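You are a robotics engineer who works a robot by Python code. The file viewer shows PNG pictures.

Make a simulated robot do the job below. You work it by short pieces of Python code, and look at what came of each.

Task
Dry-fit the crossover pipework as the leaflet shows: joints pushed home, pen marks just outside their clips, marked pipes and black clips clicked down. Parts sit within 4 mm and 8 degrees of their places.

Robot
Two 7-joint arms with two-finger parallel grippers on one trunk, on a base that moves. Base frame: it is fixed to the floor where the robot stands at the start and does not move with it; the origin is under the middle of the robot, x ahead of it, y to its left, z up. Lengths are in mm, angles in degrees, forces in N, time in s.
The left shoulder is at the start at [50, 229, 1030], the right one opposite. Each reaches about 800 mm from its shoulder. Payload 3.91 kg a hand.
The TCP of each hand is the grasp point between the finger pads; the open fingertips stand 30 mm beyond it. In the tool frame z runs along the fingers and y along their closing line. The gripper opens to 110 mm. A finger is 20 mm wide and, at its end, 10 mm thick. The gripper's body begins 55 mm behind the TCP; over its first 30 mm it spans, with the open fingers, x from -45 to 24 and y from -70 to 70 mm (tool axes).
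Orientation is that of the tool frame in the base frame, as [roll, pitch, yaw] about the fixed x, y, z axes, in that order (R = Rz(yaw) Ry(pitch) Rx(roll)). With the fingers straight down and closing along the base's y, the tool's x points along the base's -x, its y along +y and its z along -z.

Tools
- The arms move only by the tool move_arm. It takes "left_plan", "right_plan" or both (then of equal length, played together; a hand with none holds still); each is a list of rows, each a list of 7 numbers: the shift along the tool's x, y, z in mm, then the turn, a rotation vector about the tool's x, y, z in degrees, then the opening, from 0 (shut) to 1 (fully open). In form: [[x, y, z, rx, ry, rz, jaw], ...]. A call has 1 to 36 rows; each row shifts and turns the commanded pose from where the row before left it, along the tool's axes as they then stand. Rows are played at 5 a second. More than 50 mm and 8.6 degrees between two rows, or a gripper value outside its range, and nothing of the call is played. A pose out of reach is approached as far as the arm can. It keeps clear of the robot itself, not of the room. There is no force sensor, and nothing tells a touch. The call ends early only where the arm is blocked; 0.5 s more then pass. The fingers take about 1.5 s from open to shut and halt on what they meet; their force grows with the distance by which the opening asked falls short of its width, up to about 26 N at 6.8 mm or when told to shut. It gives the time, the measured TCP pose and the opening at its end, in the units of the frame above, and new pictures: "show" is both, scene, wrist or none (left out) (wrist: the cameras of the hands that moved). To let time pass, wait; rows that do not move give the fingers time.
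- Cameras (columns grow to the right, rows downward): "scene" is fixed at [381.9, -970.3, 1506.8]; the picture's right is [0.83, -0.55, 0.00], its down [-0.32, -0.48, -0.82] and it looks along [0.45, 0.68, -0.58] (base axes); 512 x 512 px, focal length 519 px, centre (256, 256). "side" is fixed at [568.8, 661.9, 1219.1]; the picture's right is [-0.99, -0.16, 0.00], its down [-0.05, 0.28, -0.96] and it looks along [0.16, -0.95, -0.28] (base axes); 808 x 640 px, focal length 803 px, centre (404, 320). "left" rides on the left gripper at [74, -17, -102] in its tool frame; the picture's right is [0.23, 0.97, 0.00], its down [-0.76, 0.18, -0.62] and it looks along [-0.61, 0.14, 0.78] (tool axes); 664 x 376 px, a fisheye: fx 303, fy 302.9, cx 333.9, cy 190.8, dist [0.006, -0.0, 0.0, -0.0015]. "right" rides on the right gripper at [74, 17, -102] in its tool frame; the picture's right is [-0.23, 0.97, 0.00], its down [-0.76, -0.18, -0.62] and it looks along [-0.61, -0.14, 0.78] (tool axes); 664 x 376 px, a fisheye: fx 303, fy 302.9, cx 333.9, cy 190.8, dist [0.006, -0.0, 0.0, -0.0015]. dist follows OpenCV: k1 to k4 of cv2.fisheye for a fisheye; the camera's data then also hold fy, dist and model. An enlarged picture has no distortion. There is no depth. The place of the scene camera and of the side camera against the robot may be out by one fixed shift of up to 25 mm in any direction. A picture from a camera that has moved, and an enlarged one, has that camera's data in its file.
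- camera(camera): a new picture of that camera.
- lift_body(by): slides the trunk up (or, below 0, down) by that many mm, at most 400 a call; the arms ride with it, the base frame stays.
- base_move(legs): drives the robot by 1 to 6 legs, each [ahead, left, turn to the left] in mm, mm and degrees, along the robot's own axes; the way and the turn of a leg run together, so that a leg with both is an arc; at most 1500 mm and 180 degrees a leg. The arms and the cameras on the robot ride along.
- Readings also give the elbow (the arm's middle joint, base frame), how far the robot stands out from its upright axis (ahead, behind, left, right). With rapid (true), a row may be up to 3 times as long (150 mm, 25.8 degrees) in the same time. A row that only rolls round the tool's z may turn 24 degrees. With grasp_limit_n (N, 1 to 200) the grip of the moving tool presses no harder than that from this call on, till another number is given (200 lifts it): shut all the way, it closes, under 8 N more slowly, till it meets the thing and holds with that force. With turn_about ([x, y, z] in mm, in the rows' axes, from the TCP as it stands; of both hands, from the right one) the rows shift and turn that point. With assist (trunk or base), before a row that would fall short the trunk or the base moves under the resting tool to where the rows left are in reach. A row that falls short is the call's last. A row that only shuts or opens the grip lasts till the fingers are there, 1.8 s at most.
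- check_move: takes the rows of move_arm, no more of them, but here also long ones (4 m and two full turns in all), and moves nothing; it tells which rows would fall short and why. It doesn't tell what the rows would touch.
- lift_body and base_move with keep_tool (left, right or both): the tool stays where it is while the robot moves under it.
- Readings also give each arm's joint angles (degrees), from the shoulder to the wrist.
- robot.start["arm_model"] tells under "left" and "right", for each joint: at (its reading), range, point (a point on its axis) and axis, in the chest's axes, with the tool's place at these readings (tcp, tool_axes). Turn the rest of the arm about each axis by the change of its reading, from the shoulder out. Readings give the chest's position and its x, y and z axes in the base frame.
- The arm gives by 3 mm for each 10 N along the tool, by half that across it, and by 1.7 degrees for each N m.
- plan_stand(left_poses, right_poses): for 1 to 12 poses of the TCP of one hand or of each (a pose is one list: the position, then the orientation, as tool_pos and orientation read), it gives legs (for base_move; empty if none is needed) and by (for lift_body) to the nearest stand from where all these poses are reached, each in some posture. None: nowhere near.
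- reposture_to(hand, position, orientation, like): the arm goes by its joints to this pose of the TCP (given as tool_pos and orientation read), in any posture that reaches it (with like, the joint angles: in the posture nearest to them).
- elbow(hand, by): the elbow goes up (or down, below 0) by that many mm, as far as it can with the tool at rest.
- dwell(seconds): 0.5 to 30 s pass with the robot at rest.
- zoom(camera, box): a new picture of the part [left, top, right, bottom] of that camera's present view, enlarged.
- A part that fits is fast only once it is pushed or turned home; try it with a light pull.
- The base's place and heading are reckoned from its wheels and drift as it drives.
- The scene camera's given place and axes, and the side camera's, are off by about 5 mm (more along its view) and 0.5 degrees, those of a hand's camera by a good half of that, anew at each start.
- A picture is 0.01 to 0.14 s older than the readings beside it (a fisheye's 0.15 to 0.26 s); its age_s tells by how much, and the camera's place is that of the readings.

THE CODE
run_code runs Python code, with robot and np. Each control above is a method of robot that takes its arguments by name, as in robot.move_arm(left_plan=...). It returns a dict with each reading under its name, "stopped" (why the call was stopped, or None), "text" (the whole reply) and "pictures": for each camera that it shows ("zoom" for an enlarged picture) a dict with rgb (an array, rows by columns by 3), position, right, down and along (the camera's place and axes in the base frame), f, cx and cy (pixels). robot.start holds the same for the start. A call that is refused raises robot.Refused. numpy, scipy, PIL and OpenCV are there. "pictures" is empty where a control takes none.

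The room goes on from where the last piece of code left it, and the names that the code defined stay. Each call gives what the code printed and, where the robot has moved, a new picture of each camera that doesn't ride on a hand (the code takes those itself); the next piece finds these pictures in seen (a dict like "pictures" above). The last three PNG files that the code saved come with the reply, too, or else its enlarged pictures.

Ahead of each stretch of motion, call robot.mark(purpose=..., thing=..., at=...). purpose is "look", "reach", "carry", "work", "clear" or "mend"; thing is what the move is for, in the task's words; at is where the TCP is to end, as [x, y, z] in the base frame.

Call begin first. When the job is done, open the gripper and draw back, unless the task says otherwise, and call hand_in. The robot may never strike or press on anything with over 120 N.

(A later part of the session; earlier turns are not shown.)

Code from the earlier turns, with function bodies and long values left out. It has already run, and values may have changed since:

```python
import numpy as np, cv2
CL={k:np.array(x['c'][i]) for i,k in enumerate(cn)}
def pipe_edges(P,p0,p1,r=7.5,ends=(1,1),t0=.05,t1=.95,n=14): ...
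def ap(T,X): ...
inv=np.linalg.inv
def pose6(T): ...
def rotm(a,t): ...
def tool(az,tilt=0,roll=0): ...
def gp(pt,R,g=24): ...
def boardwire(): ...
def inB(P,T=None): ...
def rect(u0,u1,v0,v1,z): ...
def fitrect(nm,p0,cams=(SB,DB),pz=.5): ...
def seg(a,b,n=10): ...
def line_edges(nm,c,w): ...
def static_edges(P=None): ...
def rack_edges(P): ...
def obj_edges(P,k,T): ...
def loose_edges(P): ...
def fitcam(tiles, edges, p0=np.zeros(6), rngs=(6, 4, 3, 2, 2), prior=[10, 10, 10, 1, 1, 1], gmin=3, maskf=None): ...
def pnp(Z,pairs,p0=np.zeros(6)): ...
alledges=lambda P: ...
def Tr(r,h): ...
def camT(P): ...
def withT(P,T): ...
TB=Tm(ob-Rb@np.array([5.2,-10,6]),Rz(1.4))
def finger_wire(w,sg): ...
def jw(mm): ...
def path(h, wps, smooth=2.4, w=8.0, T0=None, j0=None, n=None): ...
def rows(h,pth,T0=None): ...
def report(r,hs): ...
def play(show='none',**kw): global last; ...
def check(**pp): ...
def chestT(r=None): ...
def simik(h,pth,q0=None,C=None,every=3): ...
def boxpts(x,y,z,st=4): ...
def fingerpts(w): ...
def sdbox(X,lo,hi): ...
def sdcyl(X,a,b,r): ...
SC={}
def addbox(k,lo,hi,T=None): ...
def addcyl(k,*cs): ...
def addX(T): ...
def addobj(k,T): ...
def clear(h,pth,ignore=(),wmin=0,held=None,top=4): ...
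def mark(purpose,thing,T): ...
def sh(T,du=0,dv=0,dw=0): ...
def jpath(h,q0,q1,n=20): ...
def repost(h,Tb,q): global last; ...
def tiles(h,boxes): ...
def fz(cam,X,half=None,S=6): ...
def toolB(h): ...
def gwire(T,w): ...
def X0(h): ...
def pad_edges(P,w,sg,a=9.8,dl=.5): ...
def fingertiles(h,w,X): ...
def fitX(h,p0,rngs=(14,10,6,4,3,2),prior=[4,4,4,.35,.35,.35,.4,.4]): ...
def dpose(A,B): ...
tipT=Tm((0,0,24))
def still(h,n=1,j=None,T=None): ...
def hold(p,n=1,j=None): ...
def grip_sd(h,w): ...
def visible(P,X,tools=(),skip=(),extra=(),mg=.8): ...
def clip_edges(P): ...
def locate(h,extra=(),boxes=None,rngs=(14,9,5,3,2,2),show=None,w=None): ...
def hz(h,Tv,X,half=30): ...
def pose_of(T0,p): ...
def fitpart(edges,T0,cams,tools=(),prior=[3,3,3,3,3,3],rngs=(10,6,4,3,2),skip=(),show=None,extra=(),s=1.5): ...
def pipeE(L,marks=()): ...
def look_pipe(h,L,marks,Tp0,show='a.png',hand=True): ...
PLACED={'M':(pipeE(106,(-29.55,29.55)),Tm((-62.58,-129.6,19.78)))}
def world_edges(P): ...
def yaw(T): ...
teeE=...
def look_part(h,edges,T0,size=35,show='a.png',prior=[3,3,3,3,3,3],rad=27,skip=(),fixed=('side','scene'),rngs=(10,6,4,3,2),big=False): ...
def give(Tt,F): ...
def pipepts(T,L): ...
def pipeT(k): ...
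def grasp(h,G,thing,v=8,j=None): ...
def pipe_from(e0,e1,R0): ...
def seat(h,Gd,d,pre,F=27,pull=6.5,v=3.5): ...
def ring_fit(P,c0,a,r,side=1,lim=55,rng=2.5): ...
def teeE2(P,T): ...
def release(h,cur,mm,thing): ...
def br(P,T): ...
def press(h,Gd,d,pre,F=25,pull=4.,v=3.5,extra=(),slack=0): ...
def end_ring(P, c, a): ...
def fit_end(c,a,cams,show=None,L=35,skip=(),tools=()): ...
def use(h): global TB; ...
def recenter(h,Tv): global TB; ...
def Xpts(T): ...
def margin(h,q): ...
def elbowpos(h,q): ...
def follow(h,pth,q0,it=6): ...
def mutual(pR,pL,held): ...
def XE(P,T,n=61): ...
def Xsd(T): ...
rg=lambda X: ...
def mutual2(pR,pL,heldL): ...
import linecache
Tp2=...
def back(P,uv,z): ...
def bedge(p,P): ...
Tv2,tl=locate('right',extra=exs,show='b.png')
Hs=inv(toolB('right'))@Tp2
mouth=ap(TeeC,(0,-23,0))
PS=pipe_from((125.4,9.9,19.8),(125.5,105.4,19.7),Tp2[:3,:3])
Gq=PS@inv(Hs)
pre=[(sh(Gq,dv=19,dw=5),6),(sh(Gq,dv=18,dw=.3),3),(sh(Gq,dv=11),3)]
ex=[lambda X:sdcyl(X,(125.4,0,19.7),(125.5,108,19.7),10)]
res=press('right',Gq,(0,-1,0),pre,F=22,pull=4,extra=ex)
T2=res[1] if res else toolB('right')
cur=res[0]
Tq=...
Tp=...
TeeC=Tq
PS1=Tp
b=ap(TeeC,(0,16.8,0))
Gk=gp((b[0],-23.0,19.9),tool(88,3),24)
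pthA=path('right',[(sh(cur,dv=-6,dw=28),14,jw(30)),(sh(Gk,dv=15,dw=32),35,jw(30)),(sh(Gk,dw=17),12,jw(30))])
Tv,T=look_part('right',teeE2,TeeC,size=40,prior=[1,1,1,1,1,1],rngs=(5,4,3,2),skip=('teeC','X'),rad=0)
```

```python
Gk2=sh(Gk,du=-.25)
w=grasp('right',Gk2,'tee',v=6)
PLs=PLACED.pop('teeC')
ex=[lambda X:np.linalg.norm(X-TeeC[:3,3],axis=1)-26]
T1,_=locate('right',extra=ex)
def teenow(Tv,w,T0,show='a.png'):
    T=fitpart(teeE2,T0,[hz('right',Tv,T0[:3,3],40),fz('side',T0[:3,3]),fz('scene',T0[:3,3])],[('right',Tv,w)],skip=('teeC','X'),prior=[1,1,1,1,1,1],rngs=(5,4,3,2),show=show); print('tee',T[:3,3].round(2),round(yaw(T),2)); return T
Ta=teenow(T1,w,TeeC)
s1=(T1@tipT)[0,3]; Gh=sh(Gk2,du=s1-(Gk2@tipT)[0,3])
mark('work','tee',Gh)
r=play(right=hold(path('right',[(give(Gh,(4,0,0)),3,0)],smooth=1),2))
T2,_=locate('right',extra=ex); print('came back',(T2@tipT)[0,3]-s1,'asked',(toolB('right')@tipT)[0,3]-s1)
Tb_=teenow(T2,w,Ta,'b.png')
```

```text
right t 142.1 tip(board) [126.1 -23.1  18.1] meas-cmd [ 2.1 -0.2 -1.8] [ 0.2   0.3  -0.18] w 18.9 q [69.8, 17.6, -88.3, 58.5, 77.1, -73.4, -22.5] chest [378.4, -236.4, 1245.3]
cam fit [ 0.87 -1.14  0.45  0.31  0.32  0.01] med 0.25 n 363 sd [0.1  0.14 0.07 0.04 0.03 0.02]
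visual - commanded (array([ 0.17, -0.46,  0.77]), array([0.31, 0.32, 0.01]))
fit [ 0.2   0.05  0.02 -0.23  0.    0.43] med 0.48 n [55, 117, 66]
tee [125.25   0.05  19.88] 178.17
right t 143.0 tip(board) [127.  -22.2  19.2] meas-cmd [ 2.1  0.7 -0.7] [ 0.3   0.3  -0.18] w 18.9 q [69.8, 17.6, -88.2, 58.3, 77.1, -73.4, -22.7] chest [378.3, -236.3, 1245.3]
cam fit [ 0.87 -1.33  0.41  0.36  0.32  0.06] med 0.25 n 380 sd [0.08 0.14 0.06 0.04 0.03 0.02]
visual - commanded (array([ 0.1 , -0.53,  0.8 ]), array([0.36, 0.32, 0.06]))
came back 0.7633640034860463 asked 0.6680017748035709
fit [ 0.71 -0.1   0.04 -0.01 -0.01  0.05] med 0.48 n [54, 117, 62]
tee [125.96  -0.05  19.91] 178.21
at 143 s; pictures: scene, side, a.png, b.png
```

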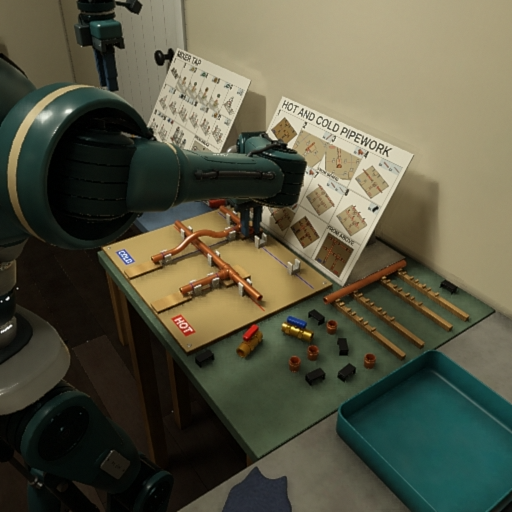

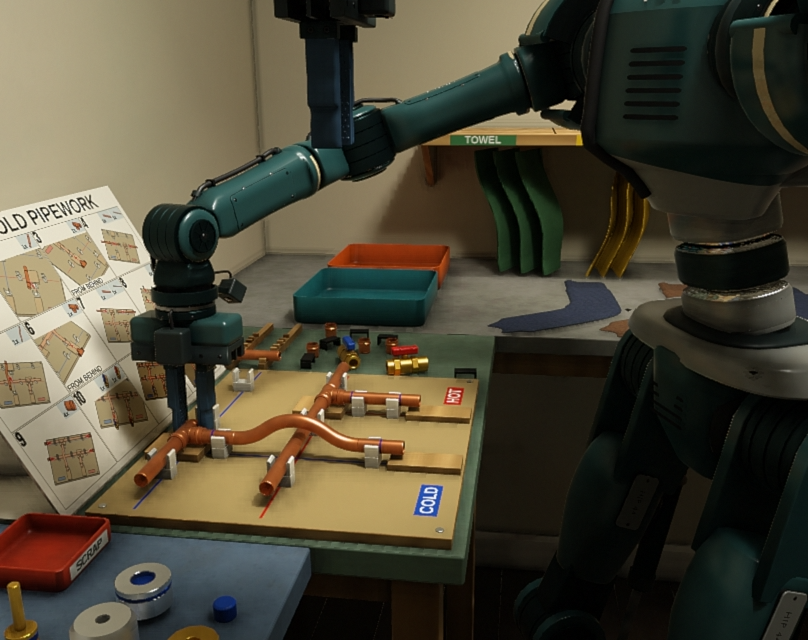

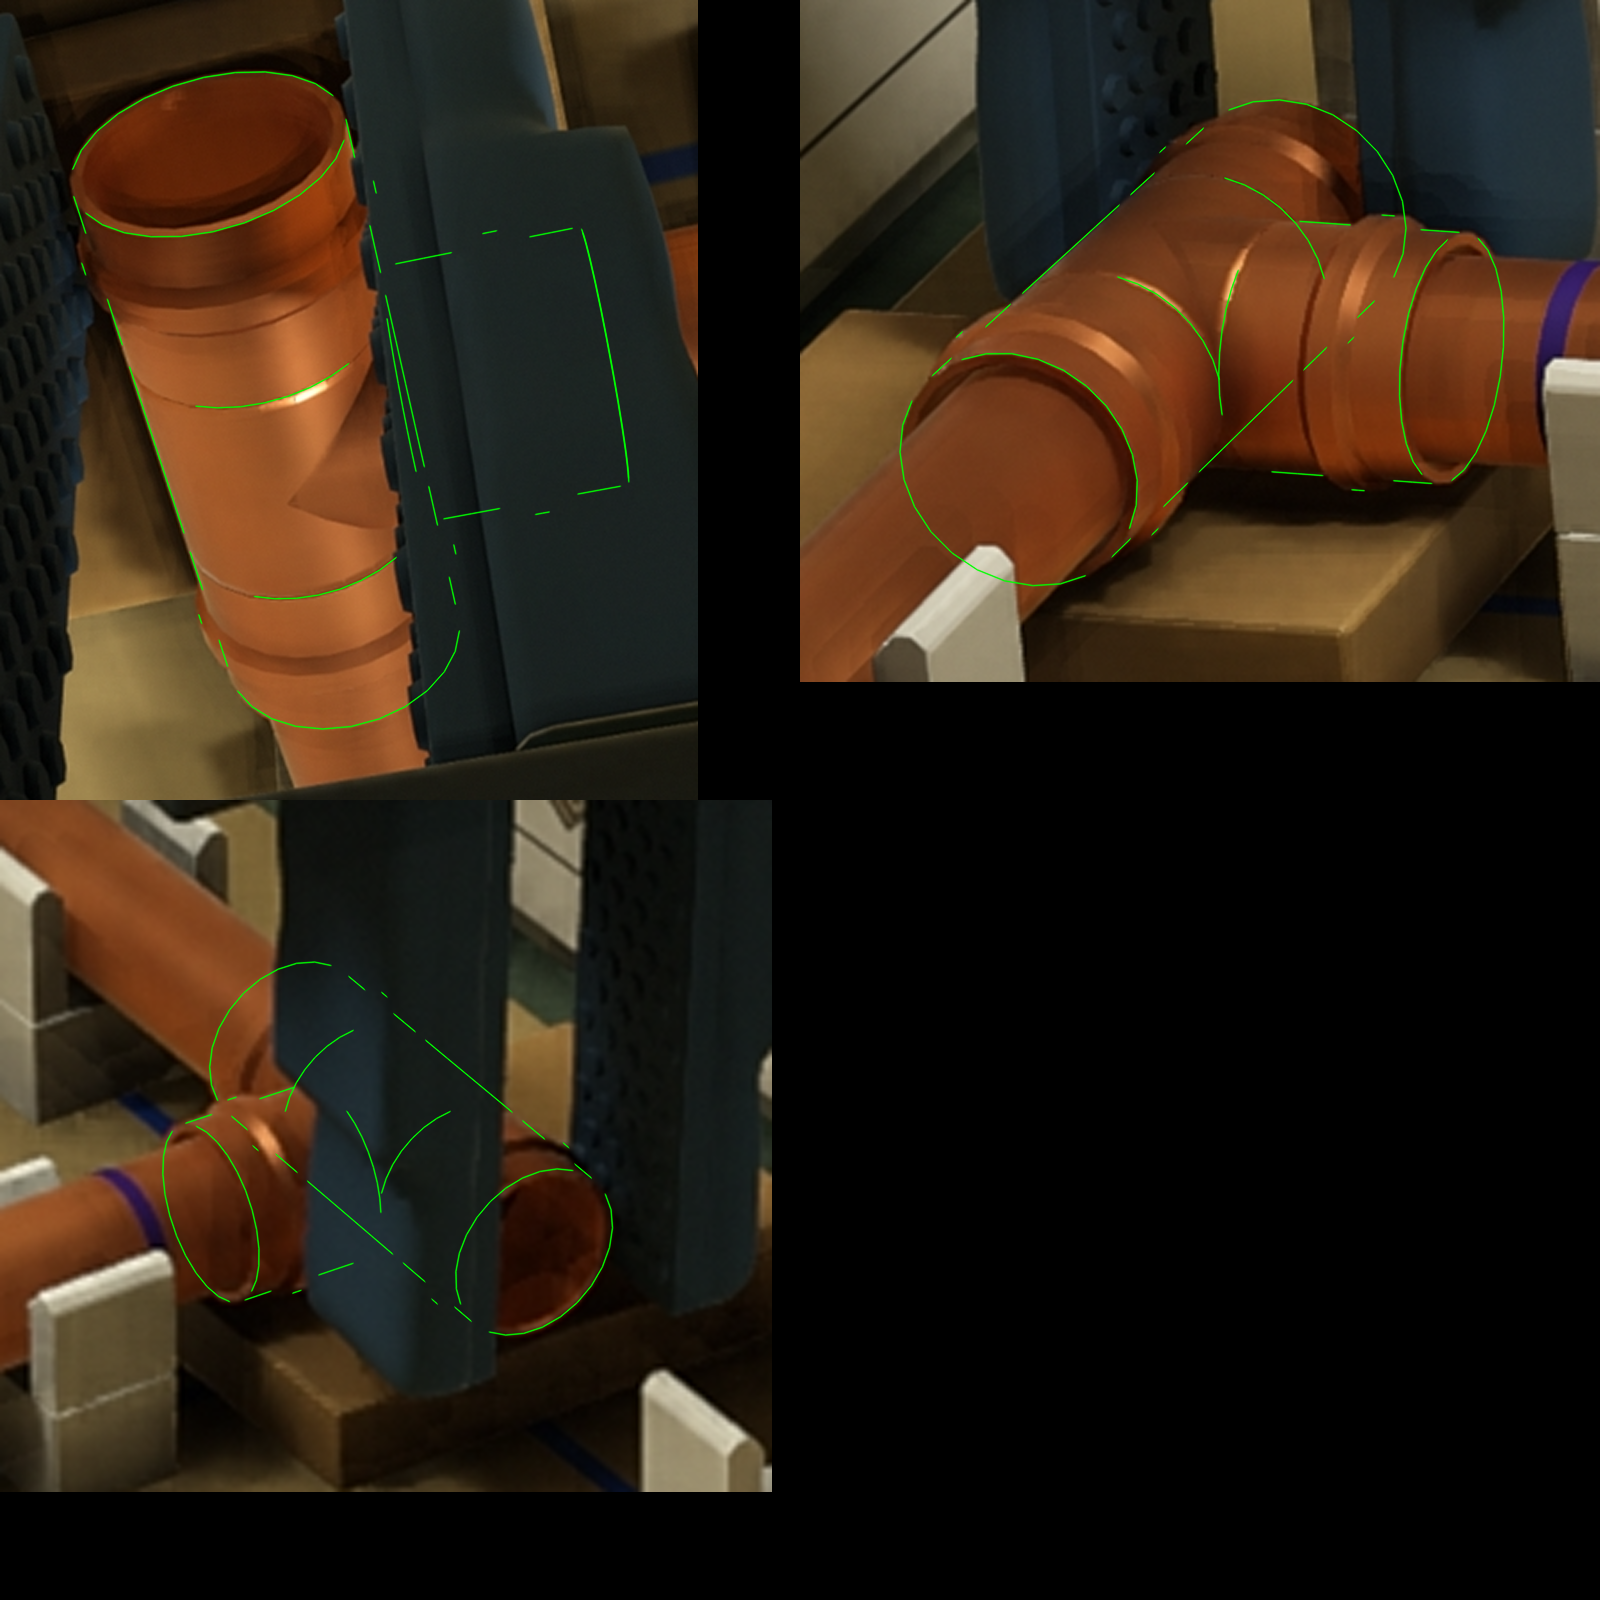

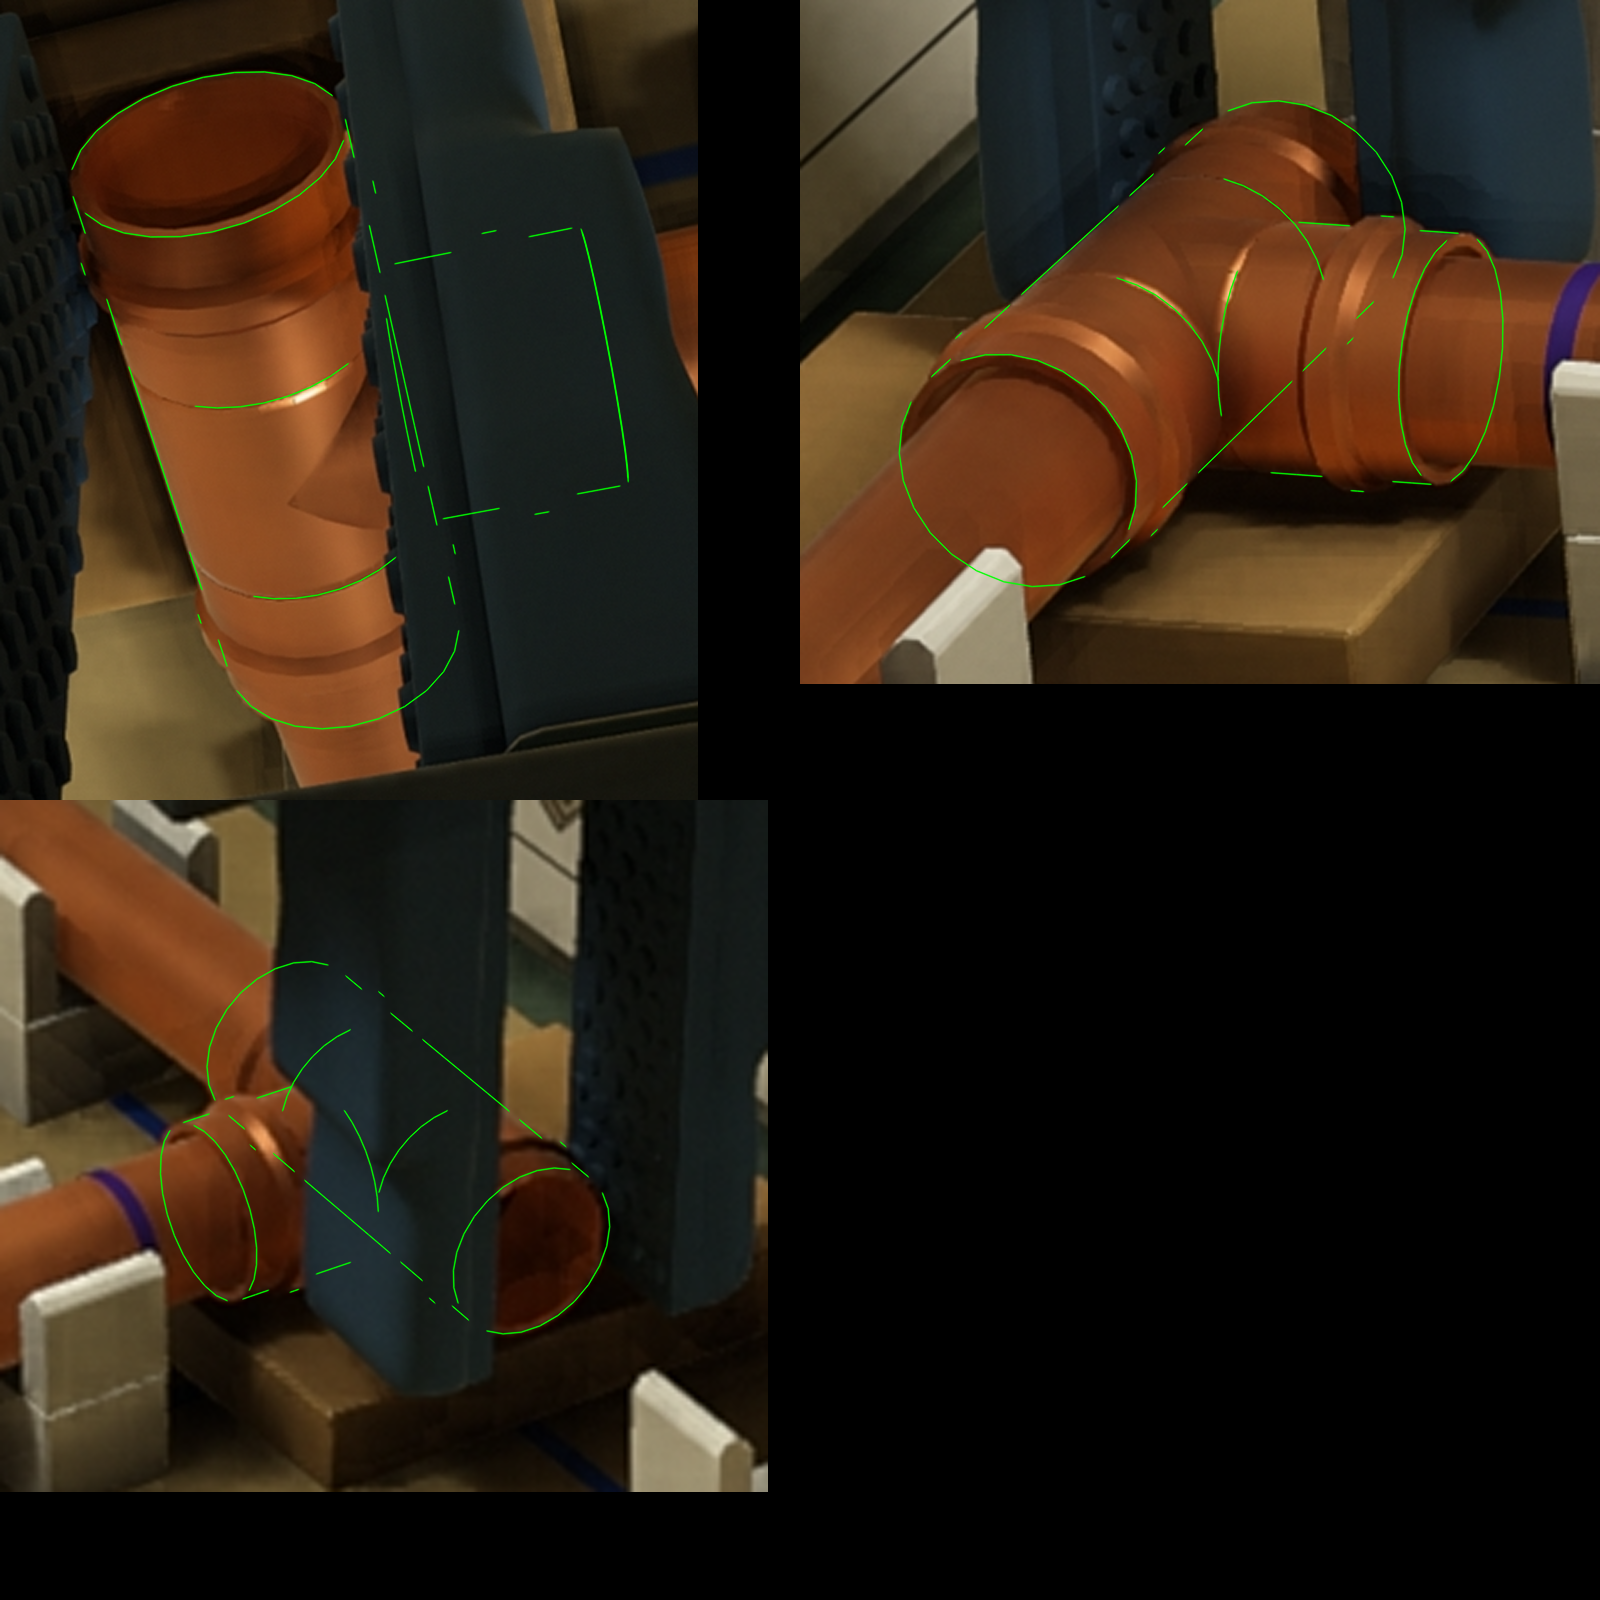

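```python
Tp=fitpart(pipeE(95.5),PS1,[fz('side',PS[:3,3],half=55),fz('scene',PS[:3,3],half=58)],[('right',T2,19)],skip=('S1',),prior=[2,2,2,2,.01,2],rngs=(14,8,5,3,2),show='a.png'); print(ap(Tp,(-47.75,0,0)),ap(Tp,(47.75,0,0)))
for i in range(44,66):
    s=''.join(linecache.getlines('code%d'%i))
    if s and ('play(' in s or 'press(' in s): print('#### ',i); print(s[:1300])
```

```text
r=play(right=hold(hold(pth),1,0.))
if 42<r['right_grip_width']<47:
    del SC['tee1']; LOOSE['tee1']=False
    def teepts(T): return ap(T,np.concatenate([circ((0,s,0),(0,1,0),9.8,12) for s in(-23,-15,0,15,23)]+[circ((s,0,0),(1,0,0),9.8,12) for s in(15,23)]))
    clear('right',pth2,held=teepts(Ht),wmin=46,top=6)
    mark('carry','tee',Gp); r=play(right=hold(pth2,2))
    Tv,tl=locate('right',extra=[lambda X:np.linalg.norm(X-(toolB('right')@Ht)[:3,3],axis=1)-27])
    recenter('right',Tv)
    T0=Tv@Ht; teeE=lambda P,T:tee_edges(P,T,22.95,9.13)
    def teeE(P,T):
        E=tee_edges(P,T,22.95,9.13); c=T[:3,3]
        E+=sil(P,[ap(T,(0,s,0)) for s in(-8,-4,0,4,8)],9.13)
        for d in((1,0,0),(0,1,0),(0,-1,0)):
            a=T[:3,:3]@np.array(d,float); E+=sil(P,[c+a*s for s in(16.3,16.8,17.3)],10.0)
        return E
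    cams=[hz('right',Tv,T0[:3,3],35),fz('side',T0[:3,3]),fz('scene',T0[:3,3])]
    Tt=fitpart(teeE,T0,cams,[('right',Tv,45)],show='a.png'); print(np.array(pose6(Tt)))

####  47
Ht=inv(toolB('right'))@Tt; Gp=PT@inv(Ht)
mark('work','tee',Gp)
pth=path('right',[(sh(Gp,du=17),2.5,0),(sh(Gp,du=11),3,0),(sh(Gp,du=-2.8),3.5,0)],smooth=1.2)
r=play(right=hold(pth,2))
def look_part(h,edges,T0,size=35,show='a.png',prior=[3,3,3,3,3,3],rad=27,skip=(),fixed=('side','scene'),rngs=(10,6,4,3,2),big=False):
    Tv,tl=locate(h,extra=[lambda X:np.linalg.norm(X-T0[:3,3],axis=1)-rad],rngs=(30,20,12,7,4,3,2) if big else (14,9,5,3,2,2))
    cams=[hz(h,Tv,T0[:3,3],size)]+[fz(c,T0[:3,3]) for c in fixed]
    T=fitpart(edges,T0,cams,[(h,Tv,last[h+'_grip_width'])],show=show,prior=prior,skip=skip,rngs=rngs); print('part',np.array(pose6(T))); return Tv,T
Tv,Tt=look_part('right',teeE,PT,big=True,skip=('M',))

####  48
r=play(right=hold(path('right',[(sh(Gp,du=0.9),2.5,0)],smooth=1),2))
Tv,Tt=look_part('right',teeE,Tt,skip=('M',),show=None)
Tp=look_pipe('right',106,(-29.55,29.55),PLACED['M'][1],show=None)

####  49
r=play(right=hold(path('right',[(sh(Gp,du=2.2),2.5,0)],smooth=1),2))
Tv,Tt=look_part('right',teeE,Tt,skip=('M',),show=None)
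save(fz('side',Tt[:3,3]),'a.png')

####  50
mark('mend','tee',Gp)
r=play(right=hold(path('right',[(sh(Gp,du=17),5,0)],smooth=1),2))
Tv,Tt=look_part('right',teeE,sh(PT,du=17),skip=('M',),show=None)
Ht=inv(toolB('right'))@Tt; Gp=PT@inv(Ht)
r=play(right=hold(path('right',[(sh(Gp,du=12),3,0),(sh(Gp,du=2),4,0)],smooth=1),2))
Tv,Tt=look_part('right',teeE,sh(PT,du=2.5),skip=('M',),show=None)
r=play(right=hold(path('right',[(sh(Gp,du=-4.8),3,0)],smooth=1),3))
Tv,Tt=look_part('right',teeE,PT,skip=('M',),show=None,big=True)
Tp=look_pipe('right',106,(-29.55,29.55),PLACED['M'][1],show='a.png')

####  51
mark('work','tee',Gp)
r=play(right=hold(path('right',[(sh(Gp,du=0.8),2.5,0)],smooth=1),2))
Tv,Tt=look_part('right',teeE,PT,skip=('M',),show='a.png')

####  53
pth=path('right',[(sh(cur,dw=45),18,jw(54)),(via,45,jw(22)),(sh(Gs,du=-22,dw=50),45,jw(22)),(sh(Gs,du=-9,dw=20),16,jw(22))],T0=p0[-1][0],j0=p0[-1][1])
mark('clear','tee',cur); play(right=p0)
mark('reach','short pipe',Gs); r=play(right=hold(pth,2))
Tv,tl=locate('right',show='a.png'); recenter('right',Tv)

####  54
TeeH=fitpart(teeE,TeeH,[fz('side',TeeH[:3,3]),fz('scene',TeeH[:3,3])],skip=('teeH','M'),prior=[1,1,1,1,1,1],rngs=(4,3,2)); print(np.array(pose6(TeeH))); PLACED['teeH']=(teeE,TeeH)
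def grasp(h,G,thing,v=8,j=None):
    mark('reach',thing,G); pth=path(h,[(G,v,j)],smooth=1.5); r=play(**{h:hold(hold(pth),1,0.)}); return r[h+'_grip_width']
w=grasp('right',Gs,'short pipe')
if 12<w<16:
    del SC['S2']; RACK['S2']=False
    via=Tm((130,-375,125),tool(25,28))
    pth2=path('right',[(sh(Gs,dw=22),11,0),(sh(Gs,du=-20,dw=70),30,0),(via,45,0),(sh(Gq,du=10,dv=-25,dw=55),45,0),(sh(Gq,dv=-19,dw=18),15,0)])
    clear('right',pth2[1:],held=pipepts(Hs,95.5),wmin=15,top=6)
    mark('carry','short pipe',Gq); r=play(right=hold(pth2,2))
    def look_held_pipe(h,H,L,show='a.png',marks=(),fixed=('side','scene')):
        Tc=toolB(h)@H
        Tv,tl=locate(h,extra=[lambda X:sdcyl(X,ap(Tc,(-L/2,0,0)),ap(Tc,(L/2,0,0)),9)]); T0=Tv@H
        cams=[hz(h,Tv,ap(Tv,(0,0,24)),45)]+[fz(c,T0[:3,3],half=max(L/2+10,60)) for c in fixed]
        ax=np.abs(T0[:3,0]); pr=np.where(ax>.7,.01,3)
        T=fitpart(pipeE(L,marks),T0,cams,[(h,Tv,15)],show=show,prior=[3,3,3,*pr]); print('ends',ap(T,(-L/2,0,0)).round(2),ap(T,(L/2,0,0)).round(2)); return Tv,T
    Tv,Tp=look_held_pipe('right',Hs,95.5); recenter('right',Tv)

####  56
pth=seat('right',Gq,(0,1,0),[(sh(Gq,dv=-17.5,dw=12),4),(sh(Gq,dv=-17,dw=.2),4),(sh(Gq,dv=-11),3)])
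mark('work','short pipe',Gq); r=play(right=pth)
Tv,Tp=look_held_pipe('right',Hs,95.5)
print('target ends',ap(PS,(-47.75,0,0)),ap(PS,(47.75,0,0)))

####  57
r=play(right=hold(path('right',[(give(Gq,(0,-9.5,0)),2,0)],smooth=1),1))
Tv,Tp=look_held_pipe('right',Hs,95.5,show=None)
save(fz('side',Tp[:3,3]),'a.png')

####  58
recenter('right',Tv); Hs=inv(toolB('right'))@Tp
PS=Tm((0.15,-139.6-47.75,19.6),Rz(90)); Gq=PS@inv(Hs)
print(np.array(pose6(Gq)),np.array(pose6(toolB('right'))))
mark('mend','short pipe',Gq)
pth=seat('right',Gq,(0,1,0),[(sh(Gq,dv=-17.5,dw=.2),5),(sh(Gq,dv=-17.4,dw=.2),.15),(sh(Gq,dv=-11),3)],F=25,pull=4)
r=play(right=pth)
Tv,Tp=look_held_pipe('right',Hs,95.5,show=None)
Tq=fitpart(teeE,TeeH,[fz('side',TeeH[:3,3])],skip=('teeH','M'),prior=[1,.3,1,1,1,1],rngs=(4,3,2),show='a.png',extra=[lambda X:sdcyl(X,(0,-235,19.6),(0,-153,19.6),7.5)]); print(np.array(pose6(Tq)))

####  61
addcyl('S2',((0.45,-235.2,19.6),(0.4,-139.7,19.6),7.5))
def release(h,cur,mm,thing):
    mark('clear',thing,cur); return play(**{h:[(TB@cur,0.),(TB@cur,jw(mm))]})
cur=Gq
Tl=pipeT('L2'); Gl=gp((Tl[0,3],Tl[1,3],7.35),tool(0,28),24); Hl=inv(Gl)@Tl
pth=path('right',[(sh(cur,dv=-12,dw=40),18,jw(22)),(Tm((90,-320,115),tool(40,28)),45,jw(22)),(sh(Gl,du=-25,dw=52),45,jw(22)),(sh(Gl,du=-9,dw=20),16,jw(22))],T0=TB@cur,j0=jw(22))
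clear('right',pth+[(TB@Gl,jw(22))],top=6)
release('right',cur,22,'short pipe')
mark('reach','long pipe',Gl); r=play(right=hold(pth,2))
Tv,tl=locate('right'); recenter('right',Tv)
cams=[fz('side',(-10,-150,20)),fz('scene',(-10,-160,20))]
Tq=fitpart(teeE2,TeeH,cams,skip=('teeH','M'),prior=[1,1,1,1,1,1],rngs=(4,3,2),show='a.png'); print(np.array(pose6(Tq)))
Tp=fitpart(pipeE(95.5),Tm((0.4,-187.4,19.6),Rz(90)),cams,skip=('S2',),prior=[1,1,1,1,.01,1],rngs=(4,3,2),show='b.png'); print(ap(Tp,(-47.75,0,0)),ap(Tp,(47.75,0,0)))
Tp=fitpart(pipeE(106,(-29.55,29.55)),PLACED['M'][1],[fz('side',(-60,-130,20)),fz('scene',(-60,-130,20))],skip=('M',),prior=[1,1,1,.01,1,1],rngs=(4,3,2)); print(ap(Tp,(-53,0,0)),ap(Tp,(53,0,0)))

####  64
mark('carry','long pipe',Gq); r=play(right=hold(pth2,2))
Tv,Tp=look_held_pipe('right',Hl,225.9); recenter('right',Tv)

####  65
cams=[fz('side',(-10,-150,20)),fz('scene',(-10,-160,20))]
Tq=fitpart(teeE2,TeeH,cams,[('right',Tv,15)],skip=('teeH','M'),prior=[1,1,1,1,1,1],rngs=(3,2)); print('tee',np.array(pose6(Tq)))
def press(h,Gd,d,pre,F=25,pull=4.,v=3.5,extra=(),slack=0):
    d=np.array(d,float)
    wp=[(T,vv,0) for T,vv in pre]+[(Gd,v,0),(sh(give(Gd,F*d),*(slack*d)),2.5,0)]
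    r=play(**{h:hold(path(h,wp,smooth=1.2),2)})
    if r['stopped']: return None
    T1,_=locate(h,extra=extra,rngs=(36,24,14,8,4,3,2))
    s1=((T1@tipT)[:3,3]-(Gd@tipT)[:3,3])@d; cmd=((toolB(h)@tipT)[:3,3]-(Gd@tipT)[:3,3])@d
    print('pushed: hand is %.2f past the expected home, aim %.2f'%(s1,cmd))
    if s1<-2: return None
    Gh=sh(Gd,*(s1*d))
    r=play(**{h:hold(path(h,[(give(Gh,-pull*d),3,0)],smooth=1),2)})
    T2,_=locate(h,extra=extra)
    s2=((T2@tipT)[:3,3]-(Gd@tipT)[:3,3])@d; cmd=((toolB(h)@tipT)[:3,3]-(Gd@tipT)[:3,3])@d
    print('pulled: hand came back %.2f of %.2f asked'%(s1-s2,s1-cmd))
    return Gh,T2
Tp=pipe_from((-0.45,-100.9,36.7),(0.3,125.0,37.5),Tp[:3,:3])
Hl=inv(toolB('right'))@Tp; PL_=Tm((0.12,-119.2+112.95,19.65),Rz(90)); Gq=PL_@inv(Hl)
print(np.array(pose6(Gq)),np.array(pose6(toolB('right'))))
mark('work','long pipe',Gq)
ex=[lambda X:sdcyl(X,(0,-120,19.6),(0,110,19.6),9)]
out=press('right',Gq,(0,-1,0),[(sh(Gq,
at 143 s; pictures: a.png
```

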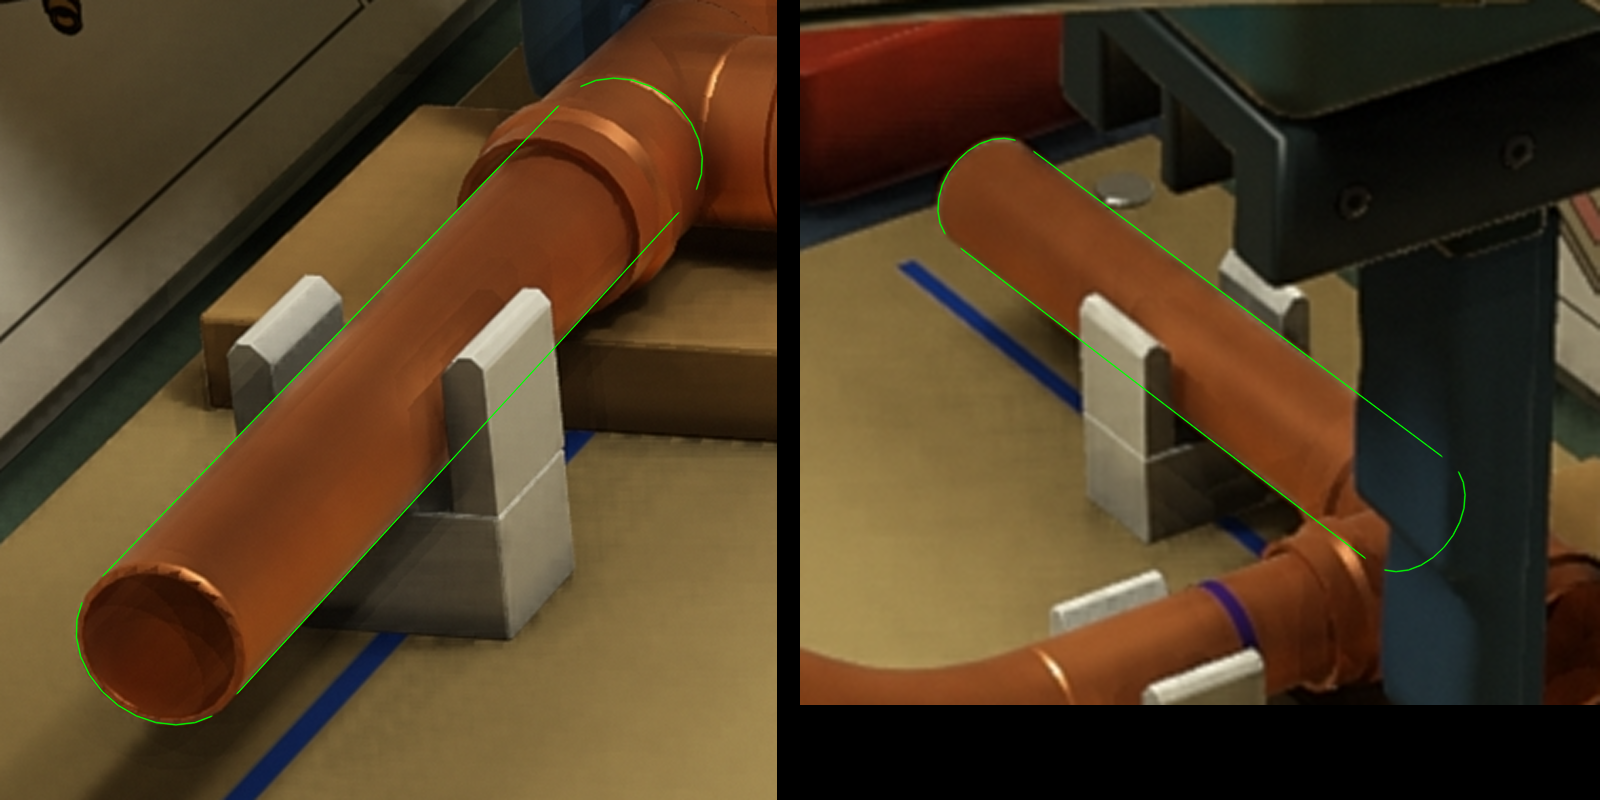

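```python
print('short pipe before',ap(PS1,(-47.75,0,0)),ap(PS1,(47.75,0,0)),'now',ap(Tp,(-47.75,0,0)),ap(Tp,(47.75,0,0)))
print('rigid would give',ap(Tb_@inv(TeeC)@PS1,(-47.75,0,0)),ap(Tb_@inv(TeeC)@PS1,(47.75,0,0)))
print(CL)
for k in('cb2','bC','hb2','bH','hb1','cb1'):
    g=np.stack(np.meshgrid(np.arange(-180,170,.5),np.arange(-170,40,.5),[5.]),-1).reshape(-1,3); m=SC[k](g)<0; print(k,g[m].min(0),g[m].max(0))
```

```text
short pipe before [125.65   9.32  19.92] [125.94 104.82  19.67] now [124.54   9.52  21.83] [125.03 105.    19.64]
rigid would give [126.49   9.28  19.93] [125.98 104.77  19.27]
{'cL': array([125.51,  57.9 ]), 'cM': array([125.47, -64.42]), 'cR': array([ 125.42, -186.85]), 'hL': array([ 0.2 , 58.02]), 'hM': array([  0.13, -64.37]), 'hR': array([   0.1 , -186.75]), 'cb2': array([83.46,  0.71]), 'cb1': array([-83.05,   0.89]), 'hb2': array([ -41.49, -129.59]), 'hb1': array([ -83.6 , -129.56])}
cb2 [ 76.5 -11.    5. ] [90.  12.5  5. ]
bC [101.5 -23.    5. ] [161.  25.   5.]
hb2 [ -48.  -141.5    5. ] [ -34.5 -118.     5. ]
bH [ -23.5 -153.5    5. ] [  35.5 -106.     5. ]
hb1 [ -90.5 -141.5    5. ] [ -77. -118.    5.]
cb1 [-90. -11.   5.] [-76.5  12.5   5. ]
at 143 s; pictures: none, as the robot has not moved
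```

```python
TeeC=Tb_; addobj('teeC',TeeC)
cur=toolB('right')
Gk=gp((103.6,0.7,19.9),tool(0,0),24)
release('right',cur,30,'tee')
pthA=path('right',[(sh(cur,dw=26),13,jw(30)),(sh(Gk,dw=28),35,jw(30)),(sh(Gk,dw=17),10,jw(30))])
clear('right',pthA+[(TB@Gk,jw(30)),(TB@Gk,jw(21))],top=6)
mark('mend','tee',Gk); r=play(right=hold(pthA,2))
Tv,T=look_part('right',teeE2,TeeC,size=40,prior=[1,1,1,1,1,1],rngs=(5,4,3,2),skip=('teeC','X'),rad=0); recenter('right',Tv)
def s1E(P,T): return pipe_edges(P,ap(T,(-47.75,0,0)),ap(T,(47.75,0,0)),ends=(0,1),t0=.2,t1=.98,n=30)
Tp=fitpart(s1E,PS1,[hz('right',Tv,(125,65,20),55),fz('side',PS[:3,3],half=55),fz('scene',PS[:3,3],half=58)],[('right',Tv,30)],skip=('S1',),prior=[2,2,2,2,.01,2],rngs=(8,5,3,2),show='b.png'); print(ap(Tp,(-47.75,0,0)),ap(Tp,(47.75,0,0)))
```

```text
right t 143.8 tip(board) [127.4 -22.5  19.2] meas-cmd [ 2.3  0.4 -0.7] [ 0.1  -0.1  -0.21] w 30.1 q [69.8, 17.6, -88.3, 58.5, 76.9, -73.4, -22.4] chest [378.4, -236.4, 1245.3]
clearance: [('finger', 'teeC', 0.4, 18), ('finger', 'X', 2.9, 18), ('finger', 'cb2', 3.1, 18), ('finger', 'bC', 4.5, 17), ('finger', 'S1', 4.6, 18), ('finger', 'board', 13.9, 17)]
right t 147.7 tip(board) [106.    0.2  35.5] meas-cmd [ 2.4 -0.6 -1.4] [0.2  0.11 0.1 ] w 30.1 q [69.2, 13.4, -83.8, 59.1, 72.0, -80.6, 69.3] chest [377.4, -236.7, 1243.6]
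cam fit [-0.33 -0.86  0.3   0.26 -0.02  0.2 ] med 0.25 n 336 sd [0.09 0.04 0.05 0.01 0.03 0.01]
visual - commanded (array([-0.23, -0.02,  0.25]), array([ 0.26, -0.02,  0.2 ]))
fit [-0.17  0.07 -0.1  -0.15  0.23 -0.27] med 0.25 n [85, 68, 70]
part [125.8   0.   19.8   0.1  -0.3 177.9]
shift [-0.23 -0.02  0.25]
fit [-0.28 -0.02  0.19 -0.19  0.    0.76] med 0.25 n [51, 59, 31]
[126.     9.3   20.27] [125.02 104.79  19.7 ]
at 148 s; pictures: scene, side, a.png, b.png
```

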